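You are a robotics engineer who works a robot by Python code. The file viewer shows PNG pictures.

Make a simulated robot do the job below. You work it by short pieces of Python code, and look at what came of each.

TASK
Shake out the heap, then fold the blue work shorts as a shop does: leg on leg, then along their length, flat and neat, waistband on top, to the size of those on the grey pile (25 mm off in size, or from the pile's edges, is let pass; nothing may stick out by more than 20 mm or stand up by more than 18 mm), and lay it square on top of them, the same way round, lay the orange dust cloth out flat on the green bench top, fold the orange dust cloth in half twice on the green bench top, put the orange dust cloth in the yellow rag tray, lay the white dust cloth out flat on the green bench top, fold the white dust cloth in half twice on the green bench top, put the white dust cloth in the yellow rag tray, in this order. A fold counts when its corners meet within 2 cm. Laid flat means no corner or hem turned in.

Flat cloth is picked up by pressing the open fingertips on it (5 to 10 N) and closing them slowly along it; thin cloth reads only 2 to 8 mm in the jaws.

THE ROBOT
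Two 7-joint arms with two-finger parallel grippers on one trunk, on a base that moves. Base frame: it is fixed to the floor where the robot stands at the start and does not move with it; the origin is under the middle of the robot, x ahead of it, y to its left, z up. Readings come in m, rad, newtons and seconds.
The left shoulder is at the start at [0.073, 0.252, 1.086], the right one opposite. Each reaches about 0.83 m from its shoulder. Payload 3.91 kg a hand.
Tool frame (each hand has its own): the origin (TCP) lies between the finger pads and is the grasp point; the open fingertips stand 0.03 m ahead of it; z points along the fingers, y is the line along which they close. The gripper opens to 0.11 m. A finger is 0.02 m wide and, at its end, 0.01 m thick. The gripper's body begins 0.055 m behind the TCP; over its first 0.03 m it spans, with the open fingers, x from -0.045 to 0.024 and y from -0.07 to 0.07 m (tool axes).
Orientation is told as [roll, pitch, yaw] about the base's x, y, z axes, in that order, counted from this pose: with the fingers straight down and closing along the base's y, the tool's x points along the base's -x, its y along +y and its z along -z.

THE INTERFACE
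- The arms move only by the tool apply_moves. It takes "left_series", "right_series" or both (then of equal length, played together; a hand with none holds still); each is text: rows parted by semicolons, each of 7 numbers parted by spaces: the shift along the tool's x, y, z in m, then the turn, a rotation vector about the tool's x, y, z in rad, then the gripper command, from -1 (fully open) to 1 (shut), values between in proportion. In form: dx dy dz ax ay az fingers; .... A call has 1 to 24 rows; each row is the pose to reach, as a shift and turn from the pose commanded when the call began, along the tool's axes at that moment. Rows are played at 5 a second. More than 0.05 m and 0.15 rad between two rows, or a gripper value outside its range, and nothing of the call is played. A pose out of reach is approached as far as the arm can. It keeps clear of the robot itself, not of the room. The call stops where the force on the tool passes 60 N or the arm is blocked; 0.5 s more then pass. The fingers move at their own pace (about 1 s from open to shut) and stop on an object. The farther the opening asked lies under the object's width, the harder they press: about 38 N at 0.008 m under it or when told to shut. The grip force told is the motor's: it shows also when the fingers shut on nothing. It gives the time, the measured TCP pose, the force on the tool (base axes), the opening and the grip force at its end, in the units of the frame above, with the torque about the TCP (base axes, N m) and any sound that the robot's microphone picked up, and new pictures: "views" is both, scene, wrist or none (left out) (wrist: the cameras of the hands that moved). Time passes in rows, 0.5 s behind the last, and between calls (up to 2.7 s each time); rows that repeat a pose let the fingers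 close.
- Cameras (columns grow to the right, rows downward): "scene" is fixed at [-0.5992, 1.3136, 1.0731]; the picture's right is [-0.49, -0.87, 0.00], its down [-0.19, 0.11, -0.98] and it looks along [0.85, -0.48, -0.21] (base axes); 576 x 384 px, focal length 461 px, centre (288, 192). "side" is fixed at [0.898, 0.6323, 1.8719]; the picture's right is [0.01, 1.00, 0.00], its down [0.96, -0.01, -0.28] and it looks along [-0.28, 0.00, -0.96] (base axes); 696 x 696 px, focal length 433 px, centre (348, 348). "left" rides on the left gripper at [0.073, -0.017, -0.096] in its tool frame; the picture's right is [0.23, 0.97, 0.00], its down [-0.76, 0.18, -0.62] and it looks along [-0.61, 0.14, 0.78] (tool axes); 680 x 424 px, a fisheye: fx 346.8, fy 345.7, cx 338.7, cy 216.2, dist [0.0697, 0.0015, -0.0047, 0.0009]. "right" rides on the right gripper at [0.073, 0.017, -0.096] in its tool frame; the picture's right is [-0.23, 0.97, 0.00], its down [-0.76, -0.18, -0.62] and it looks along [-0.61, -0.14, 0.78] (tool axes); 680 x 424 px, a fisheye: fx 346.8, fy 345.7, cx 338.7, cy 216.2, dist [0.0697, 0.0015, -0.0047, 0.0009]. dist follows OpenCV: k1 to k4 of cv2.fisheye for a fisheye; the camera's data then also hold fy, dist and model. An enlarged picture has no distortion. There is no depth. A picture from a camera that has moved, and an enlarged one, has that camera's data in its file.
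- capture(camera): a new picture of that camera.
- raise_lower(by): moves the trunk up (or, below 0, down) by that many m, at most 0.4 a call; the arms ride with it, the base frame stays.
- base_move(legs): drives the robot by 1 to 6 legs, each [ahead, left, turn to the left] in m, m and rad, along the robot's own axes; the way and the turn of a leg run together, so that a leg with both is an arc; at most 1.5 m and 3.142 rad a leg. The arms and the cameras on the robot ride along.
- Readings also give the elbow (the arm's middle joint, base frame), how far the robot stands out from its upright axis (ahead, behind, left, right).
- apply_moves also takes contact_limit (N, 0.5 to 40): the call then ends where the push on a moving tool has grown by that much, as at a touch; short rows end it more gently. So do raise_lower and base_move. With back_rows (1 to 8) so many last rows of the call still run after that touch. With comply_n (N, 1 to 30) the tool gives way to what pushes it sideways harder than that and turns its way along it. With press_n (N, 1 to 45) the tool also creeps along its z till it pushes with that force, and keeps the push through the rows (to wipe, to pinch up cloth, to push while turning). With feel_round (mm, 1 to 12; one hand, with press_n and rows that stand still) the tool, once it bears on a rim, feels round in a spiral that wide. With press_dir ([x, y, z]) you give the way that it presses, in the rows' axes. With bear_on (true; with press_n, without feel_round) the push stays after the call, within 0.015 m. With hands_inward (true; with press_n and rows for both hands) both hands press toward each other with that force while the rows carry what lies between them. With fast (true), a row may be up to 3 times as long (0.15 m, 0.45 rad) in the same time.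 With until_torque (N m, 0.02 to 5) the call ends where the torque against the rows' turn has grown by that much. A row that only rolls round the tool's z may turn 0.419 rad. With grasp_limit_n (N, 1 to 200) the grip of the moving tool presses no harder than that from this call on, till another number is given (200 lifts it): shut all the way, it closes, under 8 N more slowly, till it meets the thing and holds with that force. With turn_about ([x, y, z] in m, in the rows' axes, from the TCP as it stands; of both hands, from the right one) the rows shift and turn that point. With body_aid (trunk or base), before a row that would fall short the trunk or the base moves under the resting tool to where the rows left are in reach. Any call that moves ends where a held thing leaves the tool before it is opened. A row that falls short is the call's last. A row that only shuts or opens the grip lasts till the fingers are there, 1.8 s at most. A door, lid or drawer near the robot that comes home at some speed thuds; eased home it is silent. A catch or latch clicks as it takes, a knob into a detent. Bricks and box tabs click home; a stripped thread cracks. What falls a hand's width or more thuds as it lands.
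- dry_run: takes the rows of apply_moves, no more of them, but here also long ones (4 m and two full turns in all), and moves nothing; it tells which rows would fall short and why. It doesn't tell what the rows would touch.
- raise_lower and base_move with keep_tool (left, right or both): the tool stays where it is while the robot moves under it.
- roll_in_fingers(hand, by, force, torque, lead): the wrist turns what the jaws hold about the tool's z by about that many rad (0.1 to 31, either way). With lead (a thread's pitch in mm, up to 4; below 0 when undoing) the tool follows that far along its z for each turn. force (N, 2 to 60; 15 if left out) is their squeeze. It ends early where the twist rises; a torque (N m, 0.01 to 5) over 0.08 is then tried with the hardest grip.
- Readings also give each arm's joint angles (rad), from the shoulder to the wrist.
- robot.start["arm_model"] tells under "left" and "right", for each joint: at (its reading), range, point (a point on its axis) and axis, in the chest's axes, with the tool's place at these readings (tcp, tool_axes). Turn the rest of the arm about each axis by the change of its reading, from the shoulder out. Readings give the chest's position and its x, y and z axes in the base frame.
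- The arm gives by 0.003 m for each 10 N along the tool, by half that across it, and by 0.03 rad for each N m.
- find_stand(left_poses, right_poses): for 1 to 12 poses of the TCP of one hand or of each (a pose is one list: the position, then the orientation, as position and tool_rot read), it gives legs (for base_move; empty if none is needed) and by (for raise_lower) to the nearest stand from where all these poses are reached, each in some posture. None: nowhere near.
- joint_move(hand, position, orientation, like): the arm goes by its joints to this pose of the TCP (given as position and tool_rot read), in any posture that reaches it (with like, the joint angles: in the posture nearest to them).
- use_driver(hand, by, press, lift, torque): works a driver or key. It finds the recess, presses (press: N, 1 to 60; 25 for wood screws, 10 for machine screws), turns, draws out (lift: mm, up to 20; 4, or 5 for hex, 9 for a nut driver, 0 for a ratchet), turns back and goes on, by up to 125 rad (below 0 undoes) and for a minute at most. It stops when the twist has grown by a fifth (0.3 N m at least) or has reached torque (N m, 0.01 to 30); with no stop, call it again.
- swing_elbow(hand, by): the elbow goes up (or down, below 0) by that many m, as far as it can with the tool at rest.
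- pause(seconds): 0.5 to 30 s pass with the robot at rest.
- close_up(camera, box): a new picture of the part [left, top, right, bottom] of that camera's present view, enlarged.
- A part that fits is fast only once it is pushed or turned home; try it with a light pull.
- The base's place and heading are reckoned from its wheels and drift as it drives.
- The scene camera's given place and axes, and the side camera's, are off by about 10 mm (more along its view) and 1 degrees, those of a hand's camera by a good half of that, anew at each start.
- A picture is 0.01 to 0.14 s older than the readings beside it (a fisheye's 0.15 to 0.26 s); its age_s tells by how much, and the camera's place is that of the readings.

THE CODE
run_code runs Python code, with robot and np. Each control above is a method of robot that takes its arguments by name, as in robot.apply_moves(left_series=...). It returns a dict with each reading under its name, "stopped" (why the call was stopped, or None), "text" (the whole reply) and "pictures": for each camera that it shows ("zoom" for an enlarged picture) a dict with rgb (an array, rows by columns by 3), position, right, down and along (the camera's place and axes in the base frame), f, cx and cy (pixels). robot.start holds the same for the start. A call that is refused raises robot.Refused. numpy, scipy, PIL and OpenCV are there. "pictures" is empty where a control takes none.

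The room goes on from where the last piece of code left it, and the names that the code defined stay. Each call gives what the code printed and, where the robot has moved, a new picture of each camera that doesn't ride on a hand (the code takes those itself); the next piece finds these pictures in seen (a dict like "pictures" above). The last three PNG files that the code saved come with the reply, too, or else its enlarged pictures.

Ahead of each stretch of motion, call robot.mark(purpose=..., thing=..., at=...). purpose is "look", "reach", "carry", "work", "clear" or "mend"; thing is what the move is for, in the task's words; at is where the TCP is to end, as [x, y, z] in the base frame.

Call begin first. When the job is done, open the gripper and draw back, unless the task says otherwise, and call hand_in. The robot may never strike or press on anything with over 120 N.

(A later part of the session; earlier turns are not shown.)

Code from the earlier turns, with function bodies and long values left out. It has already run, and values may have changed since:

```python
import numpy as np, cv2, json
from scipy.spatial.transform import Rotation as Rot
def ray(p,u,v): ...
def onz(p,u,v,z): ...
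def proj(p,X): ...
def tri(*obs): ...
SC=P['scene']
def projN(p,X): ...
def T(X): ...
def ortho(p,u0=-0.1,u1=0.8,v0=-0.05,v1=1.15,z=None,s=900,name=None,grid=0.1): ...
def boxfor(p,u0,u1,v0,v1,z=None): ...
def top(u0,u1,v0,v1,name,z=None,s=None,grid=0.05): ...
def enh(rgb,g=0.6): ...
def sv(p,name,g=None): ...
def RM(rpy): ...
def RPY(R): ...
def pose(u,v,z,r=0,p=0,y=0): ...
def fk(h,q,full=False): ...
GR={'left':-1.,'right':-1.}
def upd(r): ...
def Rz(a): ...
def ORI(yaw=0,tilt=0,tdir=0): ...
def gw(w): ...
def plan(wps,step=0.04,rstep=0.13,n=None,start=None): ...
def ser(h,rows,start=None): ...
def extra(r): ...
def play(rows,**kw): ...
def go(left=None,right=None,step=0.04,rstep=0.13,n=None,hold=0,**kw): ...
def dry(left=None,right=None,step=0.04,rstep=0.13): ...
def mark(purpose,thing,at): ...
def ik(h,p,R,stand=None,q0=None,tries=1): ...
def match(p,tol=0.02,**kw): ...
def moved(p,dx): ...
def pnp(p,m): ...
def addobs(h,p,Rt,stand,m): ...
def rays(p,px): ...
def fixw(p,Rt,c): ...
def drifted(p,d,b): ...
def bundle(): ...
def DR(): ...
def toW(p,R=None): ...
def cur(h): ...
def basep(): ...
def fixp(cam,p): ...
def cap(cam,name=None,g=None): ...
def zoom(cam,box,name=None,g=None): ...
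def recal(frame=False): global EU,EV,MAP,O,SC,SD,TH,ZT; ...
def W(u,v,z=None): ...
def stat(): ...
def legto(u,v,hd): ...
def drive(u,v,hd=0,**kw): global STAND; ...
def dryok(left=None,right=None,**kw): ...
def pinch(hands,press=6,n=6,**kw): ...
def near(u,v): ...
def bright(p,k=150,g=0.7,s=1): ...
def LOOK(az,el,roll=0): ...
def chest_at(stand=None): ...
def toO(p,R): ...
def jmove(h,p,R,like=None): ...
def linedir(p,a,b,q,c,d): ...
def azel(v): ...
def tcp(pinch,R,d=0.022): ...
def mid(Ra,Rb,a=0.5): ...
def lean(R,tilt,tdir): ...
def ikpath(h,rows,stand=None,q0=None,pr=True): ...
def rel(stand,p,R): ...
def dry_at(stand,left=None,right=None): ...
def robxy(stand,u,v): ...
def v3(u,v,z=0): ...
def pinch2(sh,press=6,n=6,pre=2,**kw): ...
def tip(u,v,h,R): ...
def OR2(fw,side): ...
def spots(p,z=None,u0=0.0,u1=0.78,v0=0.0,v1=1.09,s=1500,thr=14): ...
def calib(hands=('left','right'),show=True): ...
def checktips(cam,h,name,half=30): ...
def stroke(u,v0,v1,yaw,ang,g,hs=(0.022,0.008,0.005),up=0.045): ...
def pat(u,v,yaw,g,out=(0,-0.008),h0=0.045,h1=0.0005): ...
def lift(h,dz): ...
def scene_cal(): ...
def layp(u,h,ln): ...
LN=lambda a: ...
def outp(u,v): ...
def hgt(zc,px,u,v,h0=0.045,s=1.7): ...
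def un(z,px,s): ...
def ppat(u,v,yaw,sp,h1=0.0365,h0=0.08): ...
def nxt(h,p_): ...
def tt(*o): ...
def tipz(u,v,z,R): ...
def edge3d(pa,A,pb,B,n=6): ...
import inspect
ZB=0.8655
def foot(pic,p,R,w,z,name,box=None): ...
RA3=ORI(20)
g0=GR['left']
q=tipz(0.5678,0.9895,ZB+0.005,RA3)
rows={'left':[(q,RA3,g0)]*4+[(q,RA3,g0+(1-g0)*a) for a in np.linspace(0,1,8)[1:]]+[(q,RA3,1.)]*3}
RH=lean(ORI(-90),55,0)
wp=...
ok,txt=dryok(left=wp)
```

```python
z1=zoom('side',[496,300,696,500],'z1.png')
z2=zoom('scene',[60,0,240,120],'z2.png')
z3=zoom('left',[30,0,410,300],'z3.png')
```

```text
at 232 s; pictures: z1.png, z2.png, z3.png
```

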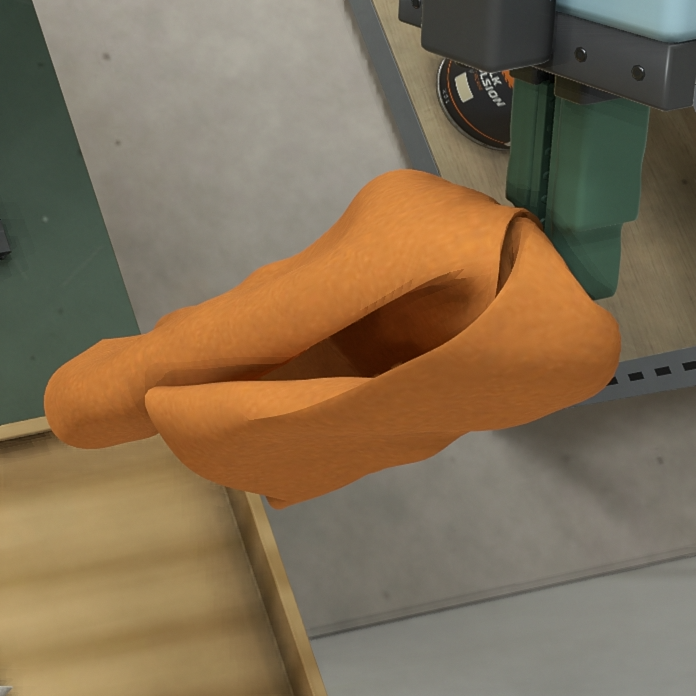

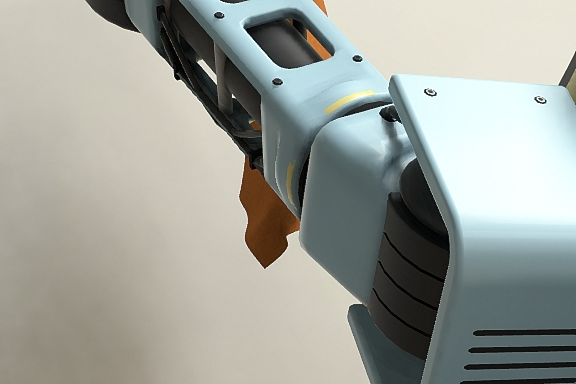

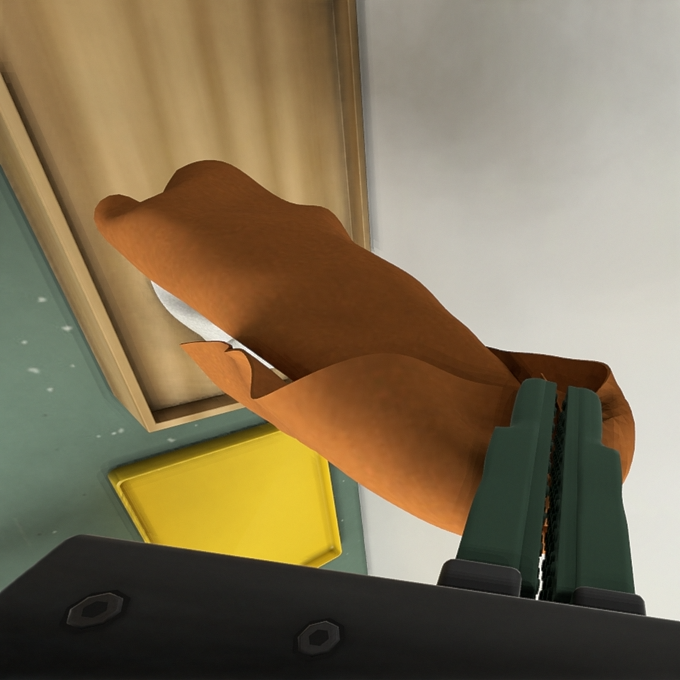

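```python
print('scene cam',T(SC['position']))
o,d=ray(SC,143,84); 
pt=cur('left')[0]; s=((pt-o)[:2]@d[:2])/(d[:2]@d[:2]); print('lowest',T(o+s*d))
st=(-0.59,0.36,0)
pl_,Rl_=cur('left')
mark('carry','orange dust cloth',W(-0.59+0.617,0.36+0.228,1.39))
r=drive(*st); calib(('right',)); stat()
```

```text
scene cam [-0.7775  1.5673  1.0699]
lowest [0.5076 0.9823 1.1043]
right spots 7 matched 2 shift [-0.0286  0.0036] 0.0
left T [0.0472 0.5899 1.3942] rpy [ 54.  -0. -65.] F [-0.1, -0.1, -1.1] w 0.0019 gf 38.1 q [ 2.82  0.45 -1.41  1.15  1.24 -1.66 -0.77]
right T [-0.0674  0.1186  0.9591] rpy [ -0.   0. -56.] F [-0.6, 0.0, 0.6] w 0.0498 gf 0.1 q [ 2.26  0.85 -1.63  1.86 -1.44  1.61 -0.92]
base [-0.5679  0.3524] 0.7 chest [-0.5132  0.3564  1.1071] t 237.5
at 238 s; pictures: scene, side
```

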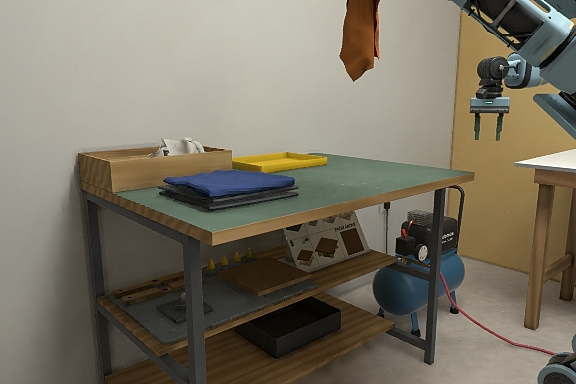

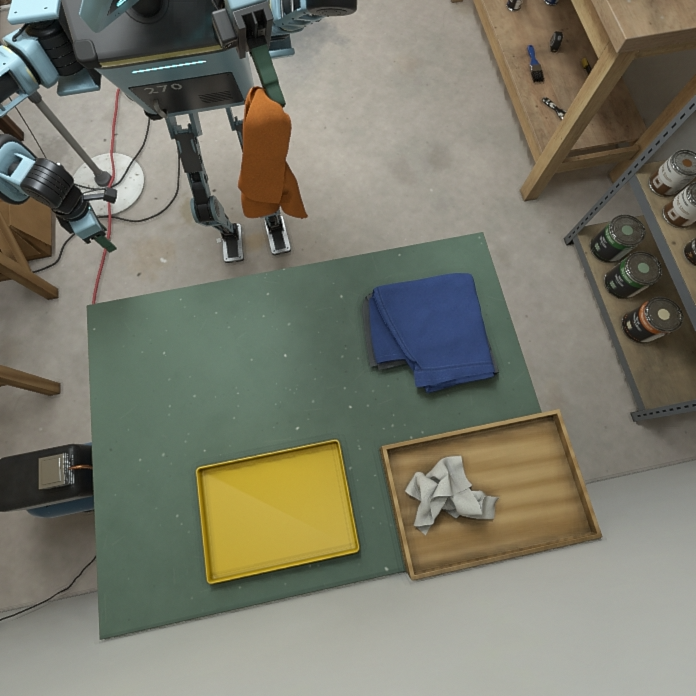

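```python
z1=zoom('side',[190,70,350,230],'z1.png')
z2=zoom('scene',[290,0,430,93],'z2.png',g=0.7)
z3=zoom('left',[30,0,410,300],'z3.png',g=0.7)
print(DR())
```

```text
[ 0.0147  0.0141 -0.0334]
at 240 s; pictures: z1.png, z2.png, z3.png
```

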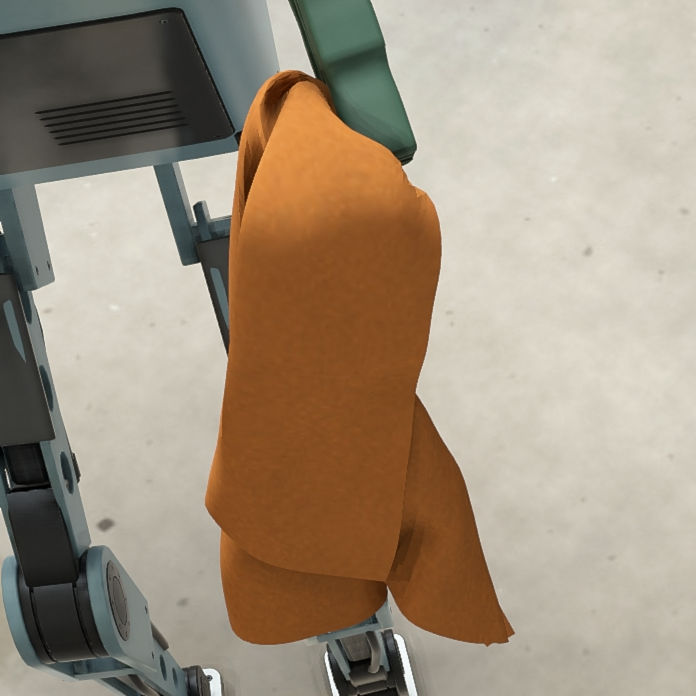

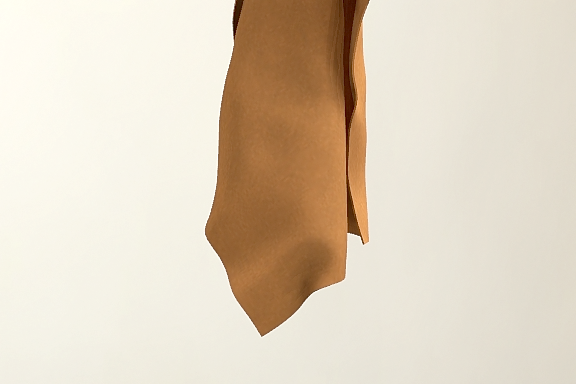

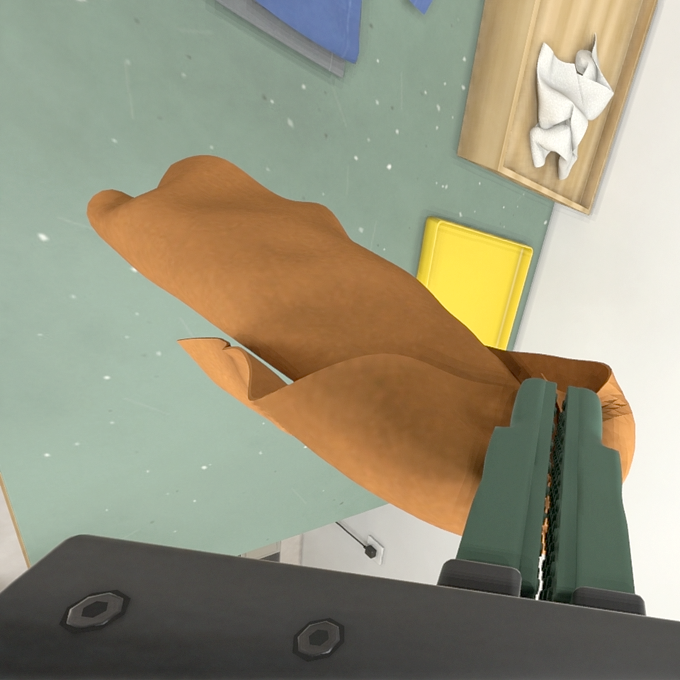

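```python
calib(('left','right')); stat()
z1=zoom('side',[190,70,350,230]); z2=zoom('scene',[290,0,430,93]); z3=zoom('left',[30,0,410,300])
print('L',tt((z1,505,640),(z2,262,336)))
print('c1 a',tt((z1,388,580),(z2,363,243)))
print('c1 b',tt((z1,388,580),(z2,205,233)))
print('c1 c',tt((z1,388,580),(z2,345,278)))
print('c2',tt((z2,363,243),(z3,178,340)))
print('x',tt((z1,205,505),(z3,178,340)), tt((z1,388,580),(z3,178,340)))
p,R=cur('left'); t_=p+0.03*R[:,2]; print(projN(z1,t_),T(t_))
```

```text
left spots 14 matched 3 shift [-0.0187  0.0031] -0.5
right spots 6 matched 2 shift [-0.0279  0.0059] -0.5
drift [-0.0062  0.0154 -0.0391] zt 0.8015
left T [0.0284 0.5917 1.3942] rpy [ 54.  -0. -65.] F [-0.1, -0.1, -1.1] w 0.0019 gf 38.1 q [ 2.82  0.45 -1.41  1.15  1.24 -1.66 -0.77]
right T [-0.089   0.1211  0.9591] rpy [ -0.   0. -56.] F [-0.6, 0.0, 0.6] w 0.0498 gf 0.1 q [ 2.26  0.85 -1.63  1.86 -1.44  1.61 -0.92]
base [-0.5881  0.3577] 0.3 chest [-0.5334  0.3614  1.1071] t 237.5
L (array([0.0467, 0.6095, 1.1047]), array([0.0023, 0.0023]))
c1 a (array([0.025 , 0.5561, 1.1558]), array([0.0162, 0.0162]))
c1 b (array([0.0904, 0.581 , 1.1867]), array([0.0258, 0.0258]))
c1 c (array([0.0242, 0.5605, 1.1392]), array([0.0061, 0.0061]))
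c2 (array([0.0293, 0.5289, 1.166 ]), array([0.0006, 0.0006]))
x (array([0.0208, 0.5151, 1.1851]), array([0.021, 0.021])) (array([0.0359, 0.5469, 1.1608]), array([0.0194, 0.0194]))
[384.3389 188.0967] [0.0523 0.5967 1.3768]
at 240 s; pictures: 463_zoom.png, 464_zoom.png, 465_zoom.png
```

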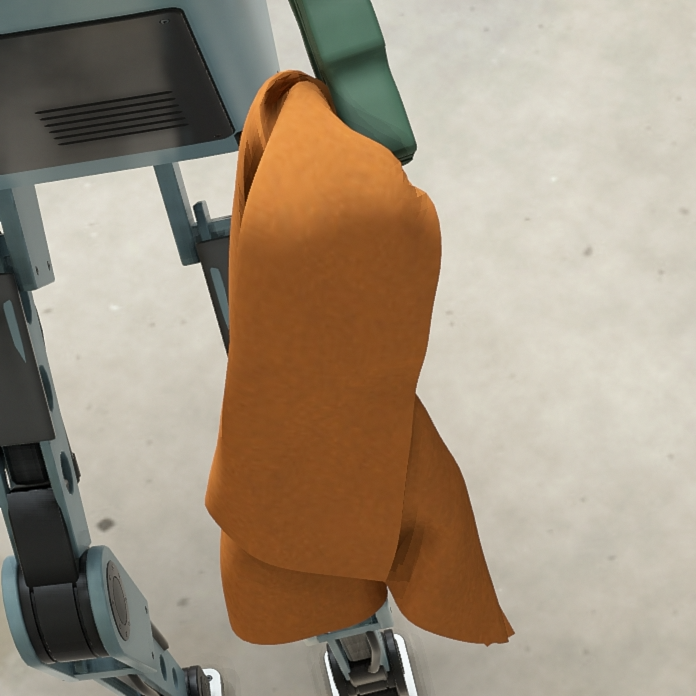

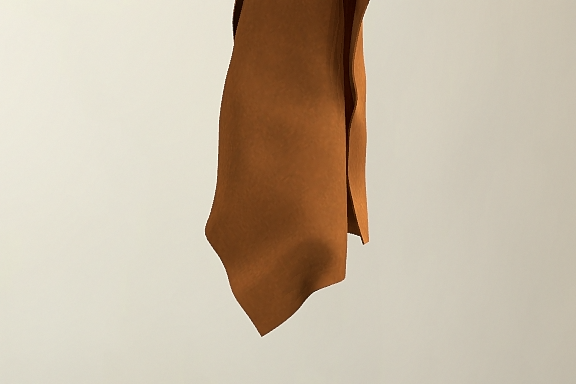

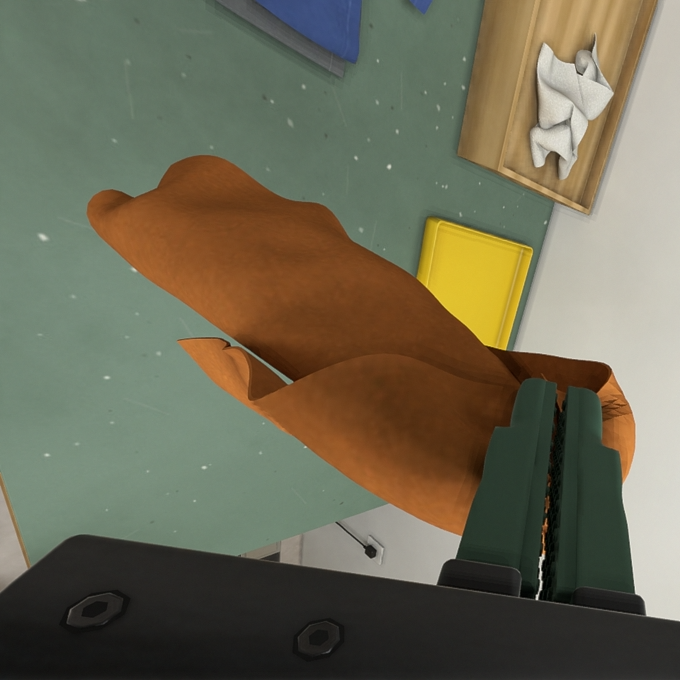

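```python
RG=lean(ORI(-90),85,90)
c2=W(0.029,0.529,1.166)
pre=c2+v3(0,0,0.012)-RG[:,2]*0.14
p,R=cur('right')
wp=[(W(-0.04,0.24,1.08),mid(R,RG,0.55),gw(0.045)),(pre,RG,gw(0.04))]
ok,txt=dryok(right=wp+[(c2+v3(0,0,0.012)-RG[:,2]*0.005,RG,gw(0.04))]); print(ok,txt[:300])
if ok:
    mark('reach','orange dust cloth',c2)
    go(right=wp); stat(); pr=cap('right','r.png',g=0.8)
```

```text
True every row is in reach
>> right joints allow a turn about the tool's z of: [4.887, -2.269]
left T [0.0284 0.5912 1.3942] rpy [ 54.  -0. -65.] F [0.1, -0.6, -0.2] w 0.0019 gf 37.9 q [ 2.82  0.45 -1.41  1.15  1.24 -1.66 -0.76]
right T [0.0311 0.3912 1.1882] rpy [  2.  85. -74.] F [-0.2, 0.3, 0.0] w 0.0399 gf 0.1 q [ 2.04  0.35 -1.09  1.19 -0.7   0.92 -0.98]
base [-0.5883  0.3577] 0.3 chest [-0.5334  0.3611  1.1073] t 242.6
at 243 s; pictures: scene, side, r.png
```

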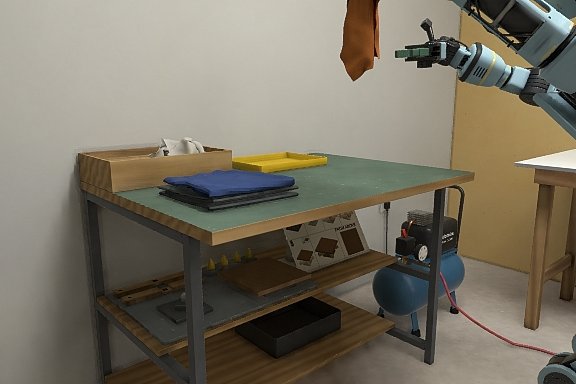

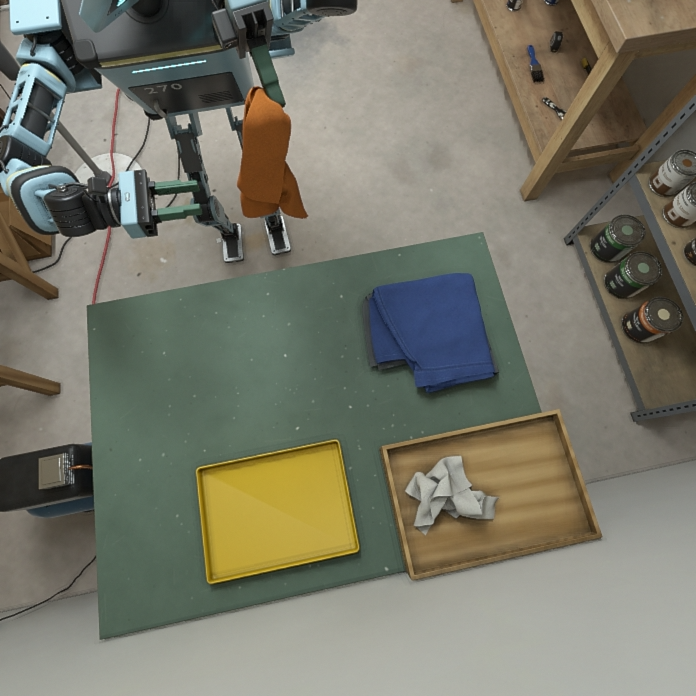

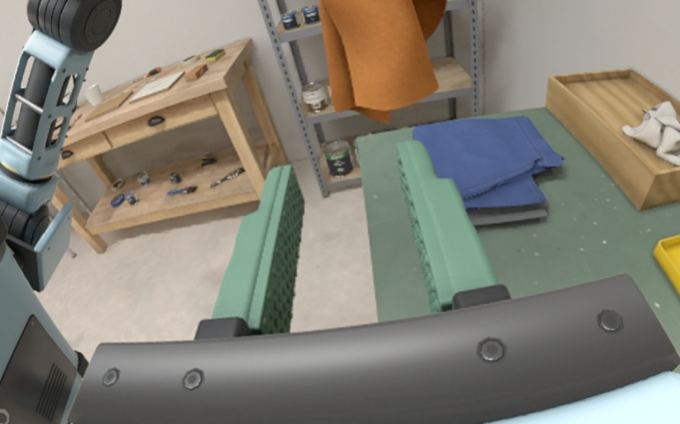

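```python
zr=zoom('right',[290,0,470,150],'z1.png',g=0.8)
z3=zoom('left',[90,100,300,260],'z3.png',g=0.7)
z2=zoom('scene',[330,0,420,90],'z2.png',g=0.7)
print(projN(zr,c2),projN(z3,c2),projN(z2,c2))
```

```text
[204.6015 472.647 ] [-51.5988 179.1123] [301.1143 252.0349]
at 244 s; pictures: z1.png, z3.png, z2.png
```

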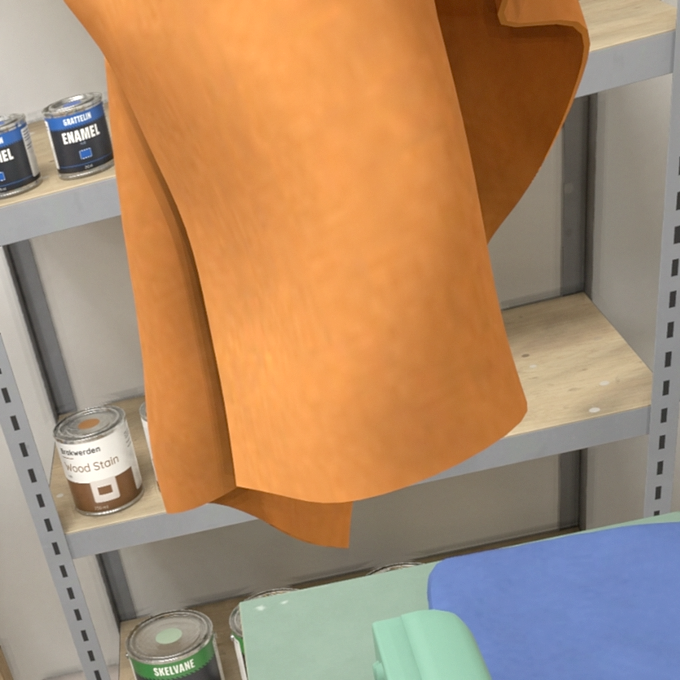

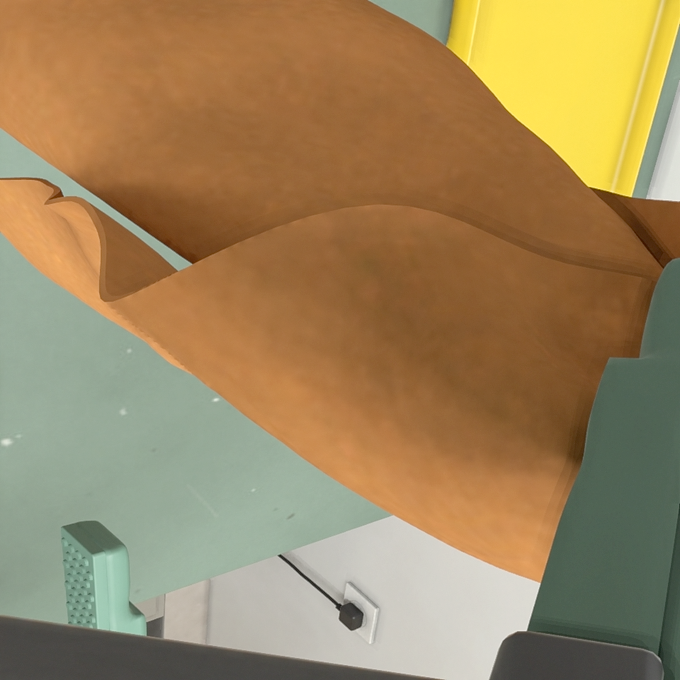

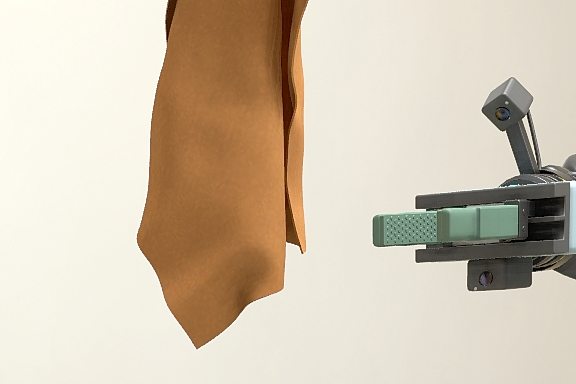

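```python
for u,z in ((-0.03,1.24),(0.0,1.22),(0.02,1.2)):
    RL=ORI(0)
    print(u,z,ik('left',W(u,0.54,z),RL))
    for az in (45,60,75):
        Rr=lean(ORI(az-180),85,az)
        print('   ',az,ik('right',W(u+0.02,0.49,z-0.23),Rr))
```

```text
-0.03 1.24 (np.float64(0.0), array([ 2.78,  0.34, -1.75,  0.98,  2.09, -1.97,  0.68]), array([-0.2617,  0.6953,  1.2976]))
    45 (np.float64(0.0), array([ 2.04,  0.25, -1.72,  1.77, -0.12, -0.74, -1.44]), array([-0.187 ,  0.0544,  1.0746]))
    60 (np.float64(0.0), array([ 1.26,  0.01, -0.71,  1.69, -2.38,  0.72, -0.14]), array([-0.2748,  0.1246,  0.8663]))
    75 (np.float64(0.0), array([ 1.9 ,  0.33, -1.51,  1.53, -0.83,  0.13, -0.94]), array([-0.197 ,  0.0313,  1.0347]))
0.0 1.22 (np.float64(0.0), array([ 2.7 ,  0.28, -1.72,  0.85,  2.  , -1.97,  0.61]), array([-0.2438,  0.6776,  1.2798]))
    45 (np.float64(0.0), array([ 1.99,  0.23, -1.71,  1.64, -0.18, -0.64, -1.42]), array([-0.1875,  0.061 ,  1.0584]))
    60 (np.float64(0.0), array([ 1.32,  0.04, -0.76,  1.55, -2.26,  0.61, -0.23]), array([-0.2624,  0.1167,  0.8796]))
    75 (np.float64(0.0), array([ 1.76,  0.26, -1.35,  1.37, -0.9 ,  0.29, -1.02]), array([-0.2025,  0.0521,  0.9964]))
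0.02 1.2 (np.float64(0.0), array([ 2.63,  0.25, -1.66,  0.78,  1.91, -1.97,  0.57]), array([-0.2307,  0.6672,  1.2621]))
    45 (np.float64(0.0), array([ 1.94,  0.21, -1.7 ,  1.54, -0.25, -0.56, -1.4 ]), array([-0.1892,  0.0677,  1.0408]))
    60 (np.float64(0.0), array([ 1.37,  0.06, -0.82,  1.44, -2.14,  0.5 , -0.31]), array([-0.2532,  0.1102,  0.8907]))
    75 (np.float64(0.0), array([ 1.69,  0.2 , -1.25,  1.24, -0.89,  0.39, -1.13]), array([-0.2071,  0.0708,  0.9754]))
at 244 s; pictures: none, as the robot has not moved
```

```python
RG=lean(ORI(65-180),85,65)
wl=[(W(0.0,0.55,1.235),ORI(0),1.)]
wr=[(W(-0.04,0.35,1.03),RG,gw(0.04))]
ok,txt=dryok(left=wl,right=wr); print(ok,txt[:300])
if ok:
    mark('reach','orange dust cloth',W(0.0,0.5,1.0))
    go(left=wl,right=wr); stat(); pr=cap('right','r.png',g=0.8)
```

```text
True every row is in reach
>> left joints allow a turn about the tool's z of: [3.491, -2.443] | right joints allow a turn about the tool's z of: [6.283, -2.967]
left T [-0.0001  0.5496  1.2339] rpy [ 0.  0. 14.] F [0.8, 0.7, 0.3] w 0.0019 gf 37.7 q [ 2.71  0.27 -1.69  0.78  1.97 -2.02  0.57]
right T [-0.0414  0.3484  1.0327] rpy [  -2.   85. -103.] F [0.1, 0.1, -0.3] w 0.0399 gf 0.0 q [ 2.23  0.74 -1.88  1.98 -1.02 -0.18 -0.53]
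base [-0.5881  0.3577] 0.3 chest [-0.5333  0.3596  1.1057] t 246.7
at 247 s; pictures: scene, side, r.png
```

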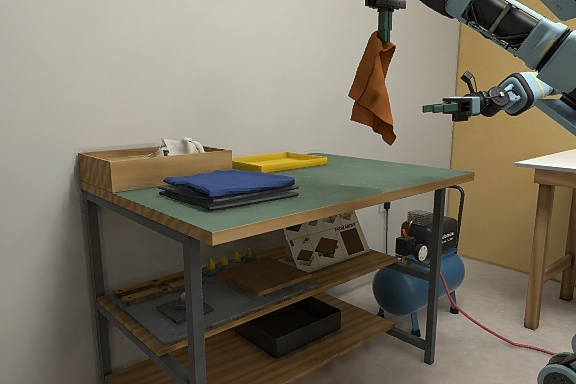

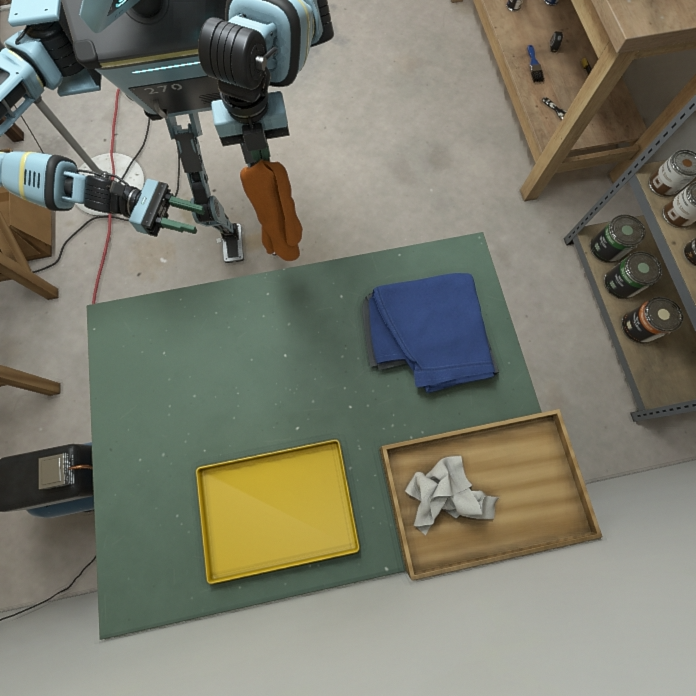

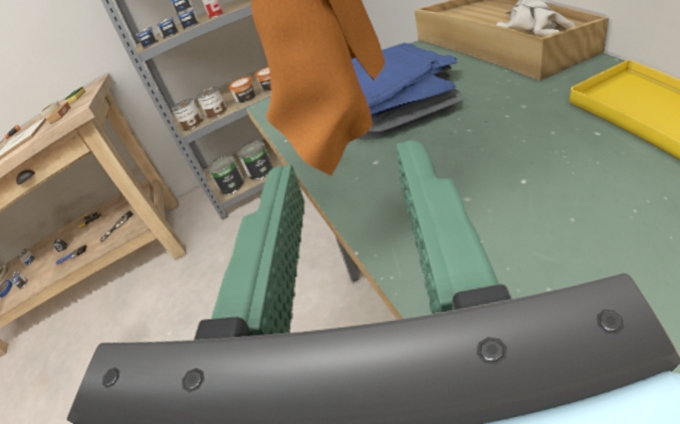

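```python
zr=zoom('right',[230,0,430,190],'z1.png',g=0.7)
z3=cap('left','z3.png',g=0.7)
z2=zoom('scene',[290,10,500,150],'z2.png',g=0.7)
```

```text
at 248 s; pictures: z1.png, z3.png, z2.png
```

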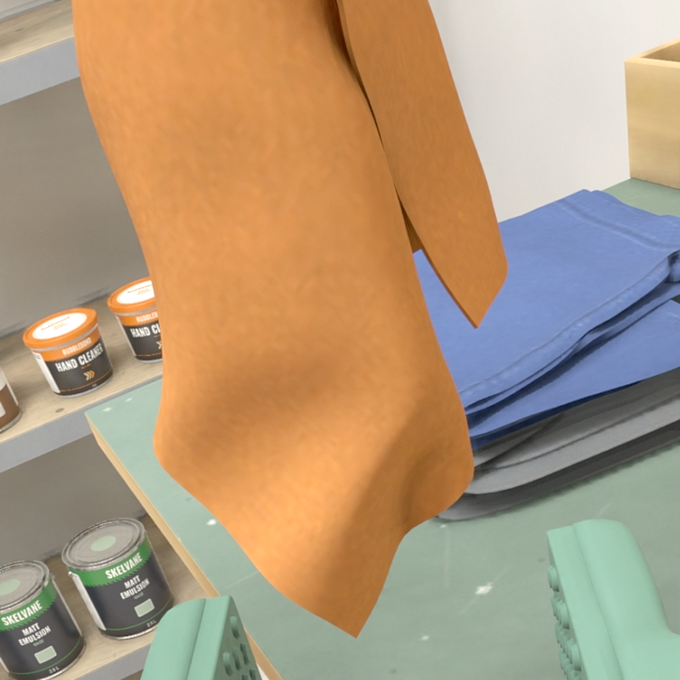

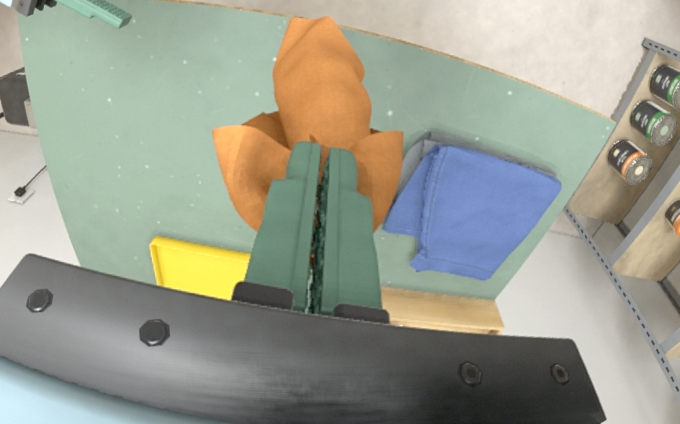

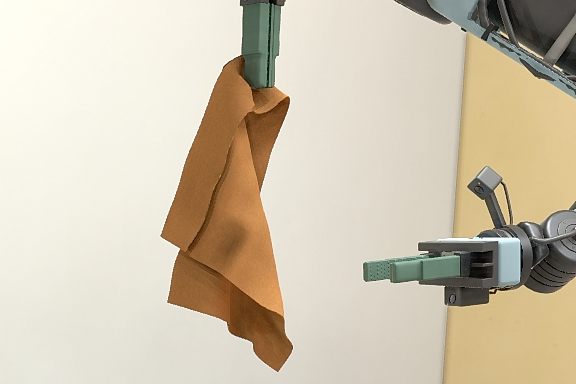

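```python
z1=zoom('side',[210,140,340,270],'z1.png',g=0.8)
z3=zoom('left',[190,0,430,240],'z3.png',g=0.7)
z2b=zoom('scene',[320,20,440,150],'z2.png',g=0.7)
print('c2',tt((zr,477,327),(z2,168,302)))
print('L',tt((zr,357,637),(z2,278,372)))
print('L',tt((zr,357,637),(z2,293,347)))
print('b',tt((zr,155,455),(z2,284,320)),tt((zr,470,480),(z2,228,325)))
p,R=cur('left'); t_=p+0.03*R[:,2]; print(projN(z2,t_),T(t_))
```

```text
c2 (array([0.0828, 0.5618, 0.9903]), array([0.0133, 0.0133]))
L (array([-0.0047,  0.5005,  0.9333]), array([0.0007, 0.0007]))
L (array([-0.0089,  0.4776,  0.9547]), array([0.0032, 0.0032]))
b (array([-0.035 ,  0.5372,  0.99  ]), array([0.002, 0.002])) (array([0.0467, 0.5088, 0.9701]), array([0.0096, 0.0096]))
[254.256   90.2722] [-0.0002  0.5497  1.2039]
at 248 s; pictures: z1.png, z3.png, z2.png
```

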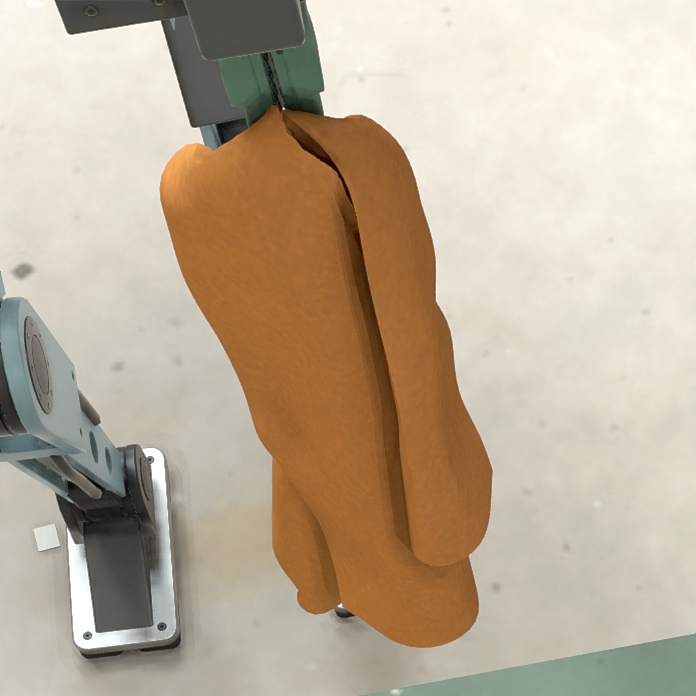

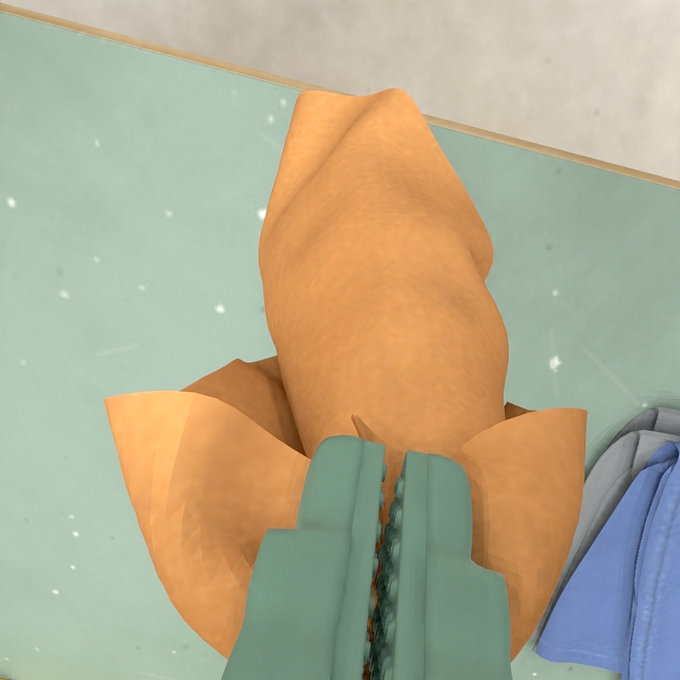

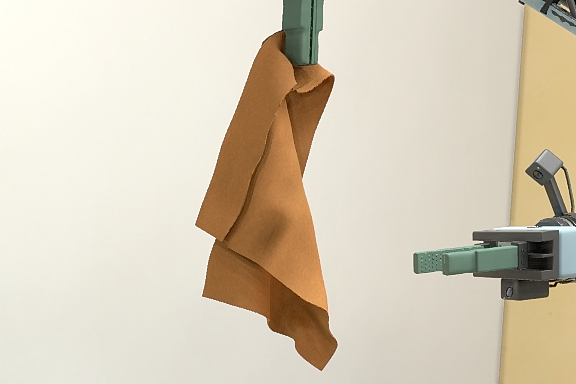

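```python
X,e=tri((zr,477,327),(z3,238,360)); print(T(X),e,projN(z2b,X),projN(z1,X))
X2,e=tri((zr,507,268),(z3,238,360)); print(T(X2),e,projN(z2b,X2),projN(z1,X2))
for (u,v) in [(477,327),(507,268),(420,245),(345,20),(430,0)]:
    o,d=ray(zr,u,v)
    print((u,v),[ (np.round(T(o+d*s),3).tolist(),np.round(projN(z3,o+d*s)).tolist(),np.round(projN(z1,o+d*s)).tolist(),np.round(projN(z2b,o+d*s)).tolist()) for s in (0.27,0.30,0.33)])
print('bendR',tt((z3,105,398),(z2b,334,76)),'A',tt((z3,586,409),(z2b,296,84)),'c1',tt((z3,507,403),(z2b,221,242)))
```

```text
[0.0576 0.499  1.0087] [0.009322655433736393, 0.009322655433736261] [271.8892 287.6444] [275.1049 607.5039]
[0.061  0.4983 1.0175] [0.002480294353297324, 0.0024802943532973394] [269.8481 278.2454] [270.4463 604.6762]
(477, 327) [([0.044, 0.491, 1.009], [229.0, 299.0], [251.0, 582.0], [288.0, 287.0]), ([0.057, 0.516, 0.998], [295.0, 335.0], [319.0, 611.0], [261.0, 299.0]), ([0.069, 0.541, 0.987], [354.0, 367.0], [386.0, 639.0], [234.0, 312.0])]
(507, 268) [([0.054, 0.49, 1.02], [220.0, 334.0], [248.0, 590.0], [281.0, 276.0]), ([0.068, 0.515, 1.01], [286.0, 372.0], [317.0, 621.0], [253.0, 287.0]), ([0.081, 0.54, 0.999], [345.0, 406.0], [384.0, 651.0], [225.0, 298.0])]
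(420, 245) [([0.038, 0.502, 1.029], [251.0, 307.0], [265.0, 541.0], [287.0, 267.0]), ([0.05, 0.528, 1.019], [322.0, 346.0], [336.0, 567.0], [260.0, 277.0]), ([0.062, 0.554, 1.01], [385.0, 381.0], [406.0, 592.0], [232.0, 288.0])]
(345, 20) [([0.036, 0.514, 1.074], [266.0, 359.0], [273.0, 473.0], [282.0, 219.0]), ([0.048, 0.541, 1.069], [348.0, 406.0], [348.0, 492.0], [254.0, 224.0]), ([0.059, 0.569, 1.065], [422.0, 449.0], [423.0, 511.0], [225.0, 229.0])]
(430, 0) [([0.053, 0.506, 1.073], [236.0, 401.0], [260.0, 514.0], [273.0, 220.0]), ([0.066, 0.533, 1.068], [314.0, 449.0], [334.0, 538.0], [244.0, 225.0]), ([0.08, 0.559, 1.064], [383.0, 492.0], [408.0, 562.0], [215.0, 229.0])]
bendR (array([-0.0064,  0.5032,  1.1995]), array([0.0009, 0.0009])) A (array([-0.0201,  0.5799,  1.1882]), array([0.0035, 0.0035])) c1 (array([0.0419, 0.5948, 1.0531]), array([0.0001, 0.0001]))
at 248 s; pictures: none, as the robot has not moved
```

```python
for (u,v) in [(185,390),(238,360),(252,362),(277,355)]:
    o,d=ray(z3,u,v)
    print((u,v))
    for z in (1.15,1.12,1.09,1.06,1.03,1.0):
        X=o+d*(z-o[2])/d[2]; print('   ',np.round(T(X),3),'r',np.round(projN(zr,X)),'sc',np.round(projN(z2b,X)),'sd',np.round(projN(z1,X)))
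zz=zoom('right',[320,0,410,100],'z1.png',g=0.7)
zs=zoom('side',[240,200,310,270],'z2.png',g=0.7)
zq=zoom('scene',[345,80,405,150],'z3.png',g=0.6)
```

```text
(185, 390)
    [0.015 0.506 1.15 ] r [ 123. -516.] sc [310. 134.] sd [201. 311.]
    [0.03 0.5  1.12] r [ 279. -281.] sc [300. 168.] sd [208. 397.]
    [0.044 0.493 1.09 ] r [406. -90.] sc [290. 201.] sd [214. 477.]
    [0.059 0.487 1.06 ] r [510.  67.] sc [280. 233.] sd [221. 554.]
    [0.074 0.481 1.03 ] r [598. 200.] sc [271. 264.] sd [227. 626.]
    [0.089 0.475 1.   ] r [673. 313.] sc [262. 295.] sd [232. 695.]
(238, 360)
    [0.005 0.517 1.15 ] r [  51. -480.] sc [311. 133.] sd [227. 284.]
    [0.018 0.512 1.12 ] r [ 198. -252.] sc [301. 167.] sd [237. 365.]
    [0.032 0.508 1.09 ] r [316. -68.] sc [291. 201.] sd [247. 442.]
    [0.045 0.504 1.06 ] r [414.  83.] sc [281. 234.] sd [257. 514.]
    [0.058 0.499 1.03 ] r [496. 211.] sc [272. 265.] sd [266. 583.]
    [0.071 0.495 1.   ] r [566. 319.] sc [263. 296.] sd [274. 648.]
(252, 362)
    [0.005 0.52  1.15 ] r [  46. -474.] sc [310. 133.] sd [235. 282.]
    [0.018 0.516 1.12 ] r [ 190. -249.] sc [299. 167.] sd [247. 363.]
    [0.031 0.512 1.09 ] r [307. -68.] sc [289. 201.] sd [258. 439.]
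    [0.044 0.508 1.06 ] r [403.  82.] sc [279. 234.] sd [268. 512.]
    [0.058 0.504 1.03 ] r [484. 208.] sc [269. 265.] sd [278. 580.]
    [0.071 0.5   1.   ] r [552. 314.] sc [260. 296.] sd [287. 645.]
(277, 355)
    [0.002 0.525 1.15 ] r [  24. -461.] sc [309. 132.] sd [248. 273.]
    [0.015 0.522 1.12 ] r [ 165. -240.] sc [298. 167.] sd [261. 353.]
    [0.027 0.519 1.09 ] r [278. -61.] sc [287. 201.] sd [274. 428.]
    [0.04  0.516 1.06 ] r [371.  85.] sc [277. 234.] sd [286. 499.]
    [0.053 0.513 1.03 ] r [449. 208.] sc [267. 266.] sd [297. 566.]
    [0.066 0.51  1.   ] r [516. 313.] sc [258. 297.] sd [308. 630.]
at 248 s; pictures: z1.png, z2.png, z3.png
```

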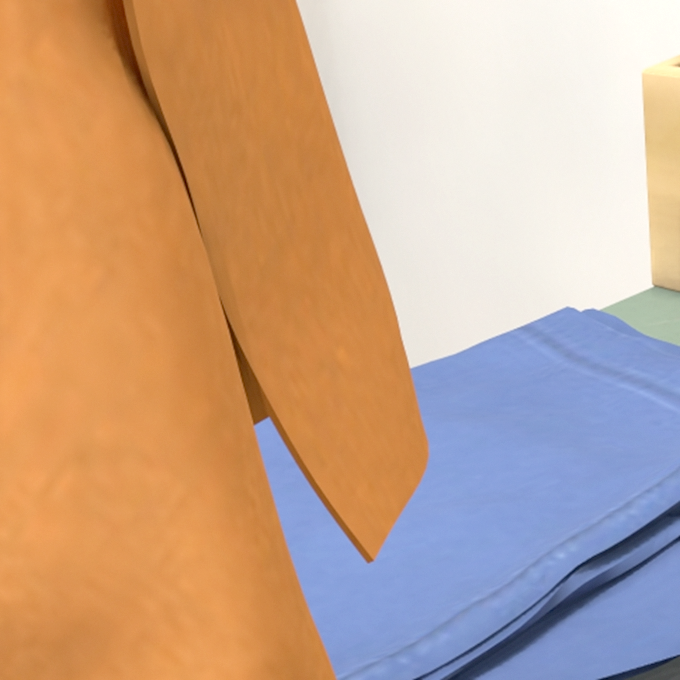

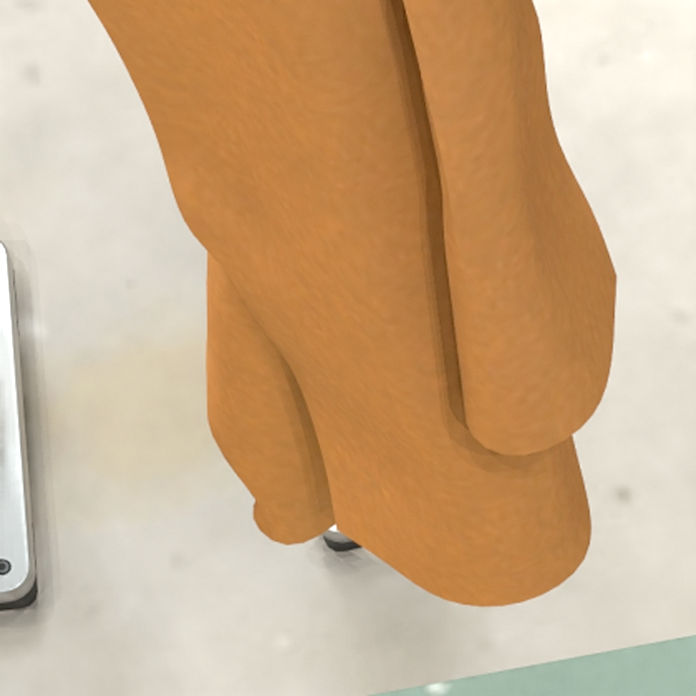

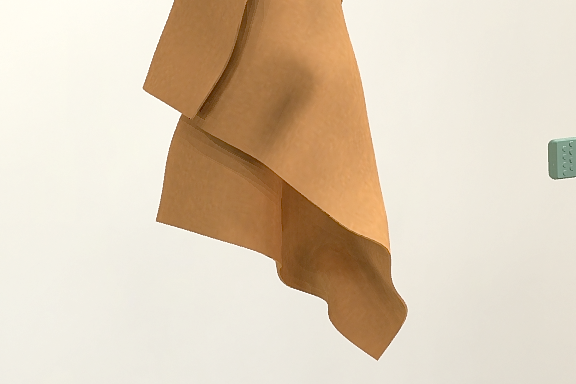

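```python
X,e=tri((zz,372,562),(zs,335,525)); print('c2',T(X),e); c2=X
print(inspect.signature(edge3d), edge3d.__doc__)
def xsec(pa,pts,pb,poly):
    """rays of pts in pa cut with the surface of polyline poly in pb"""
    out=[]
    poly=np.array(poly,float)
    for (u,v) in pts:
        o,d=ray(pa,u,v); ss=np.linspace(0.05,2.0,3901); P=o+ss[:,None]*d; q=projN(pb,P)
        fine=np.concatenate([np.linspace(poly[i],poly[i+1],30) for i in range(len(poly)-1)])
        D=np.linalg.norm(q[:,None]-fine[None],axis=2).min(1); D[((P-pb['position'])@pb['along'])<0.02]=1e9
        k=D.argmin(); out.append(P[k]); print((u,v),np.round(T(P[k]),3),round(D[k],1))
    return np.array(out)
print('bottom hem'); xsec(zs,[(370,548),(410,578),(450,600),(490,605),(550,590)],zz,[(372,562),(428,465),(428,440),(400,330)])
print('hem1'); xsec(zz,[(330,505),(290,445),(250,360),(200,230),(150,90)],zs,[(335,525),(325,450),(300,380),(250,300),(210,250),(185,215),(150,110),(95,0)])
print('fold'); xsec(zz,[(330,670),(290,560),(255,430),(225,310)],zs,[(207,255),(207,420),(255,500)])
```

```text
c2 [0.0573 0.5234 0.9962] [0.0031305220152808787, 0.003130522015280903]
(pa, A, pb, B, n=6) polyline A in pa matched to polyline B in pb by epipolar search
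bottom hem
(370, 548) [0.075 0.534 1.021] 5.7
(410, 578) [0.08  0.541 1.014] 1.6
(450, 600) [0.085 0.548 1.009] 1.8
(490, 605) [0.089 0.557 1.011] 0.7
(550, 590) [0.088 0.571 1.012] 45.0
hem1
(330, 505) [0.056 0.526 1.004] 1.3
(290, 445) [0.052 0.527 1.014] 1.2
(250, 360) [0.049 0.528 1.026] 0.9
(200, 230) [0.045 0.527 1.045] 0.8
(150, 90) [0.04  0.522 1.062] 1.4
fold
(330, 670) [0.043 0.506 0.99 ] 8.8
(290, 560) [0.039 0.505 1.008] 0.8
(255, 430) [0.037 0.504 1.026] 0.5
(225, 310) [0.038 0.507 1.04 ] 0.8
at 248 s; pictures: none, as the robot has not moved
```

```python
az=72
RG=lean(ORI(az-180),102,az)
best=[Rot.from_euler('z',np.radians(s*14)).as_matrix() for s in (1,-1)]
dd=v3(np.cos(np.radians(az)),np.sin(np.radians(az))); nn=v3(np.sin(np.radians(az)),-np.cos(np.radians(az)))
RG=min((RG@b for b in best),key=lambda R:R[:,0]@nn)
print(RG[:,0]@nn,RG[:,1]@nn,RG[:,2])
c2=W(0.059,0.523,0.996)
def gp(al,lat,dz): return c2+al*dd+lat*nn+[0,0,dz]-0.03*RG[:,2]
wr=[(gp(-0.04,0.010,0.003),RG,gw(0.03))]
ok,txt=dryok(right=wr+[(gp(0.025,0.003,0.016),RG,gw(0.03))]); print(ok,txt[:300])
if ok:
    mark('reach','orange dust cloth',gp(0.025,0.003,0.016))
    go(right=wr,step=0.03,hold=1); stat(); zr2=zoom('right',[240,20,460,240],'r.png',g=0.7)
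    zs2=zoom('side',[200,180,320,300],'z2.png',g=0.7)
```

```text
-0.24192189559966779 0.9702957262759966 [0.1142 0.9715 0.2079]
True every row is in reach
>> right joints allow a turn about the tool's z of: [5.934, -1.396]
left T [-0.      0.5499  1.2338] rpy [ 0.  0. 14.] F [-0.7, 0.0, -0.6] w 0.0019 gf 38.4 q [ 2.71  0.27 -1.69  0.78  1.97 -2.02  0.57]
right T [0.0467 0.453  0.9901] rpy [130.  72.  34.] F [0.1, 0.6, -0.5] w 0.0301 gf 0.0 q [ 1.34  0.08 -0.71  1.27 -1.09  0.57 -1.58]
base [-0.5881  0.3577] 0.3 chest [-0.5329  0.3598  1.1055] t 249.9
at 250 s; pictures: scene, side, r.png, z2.png
```

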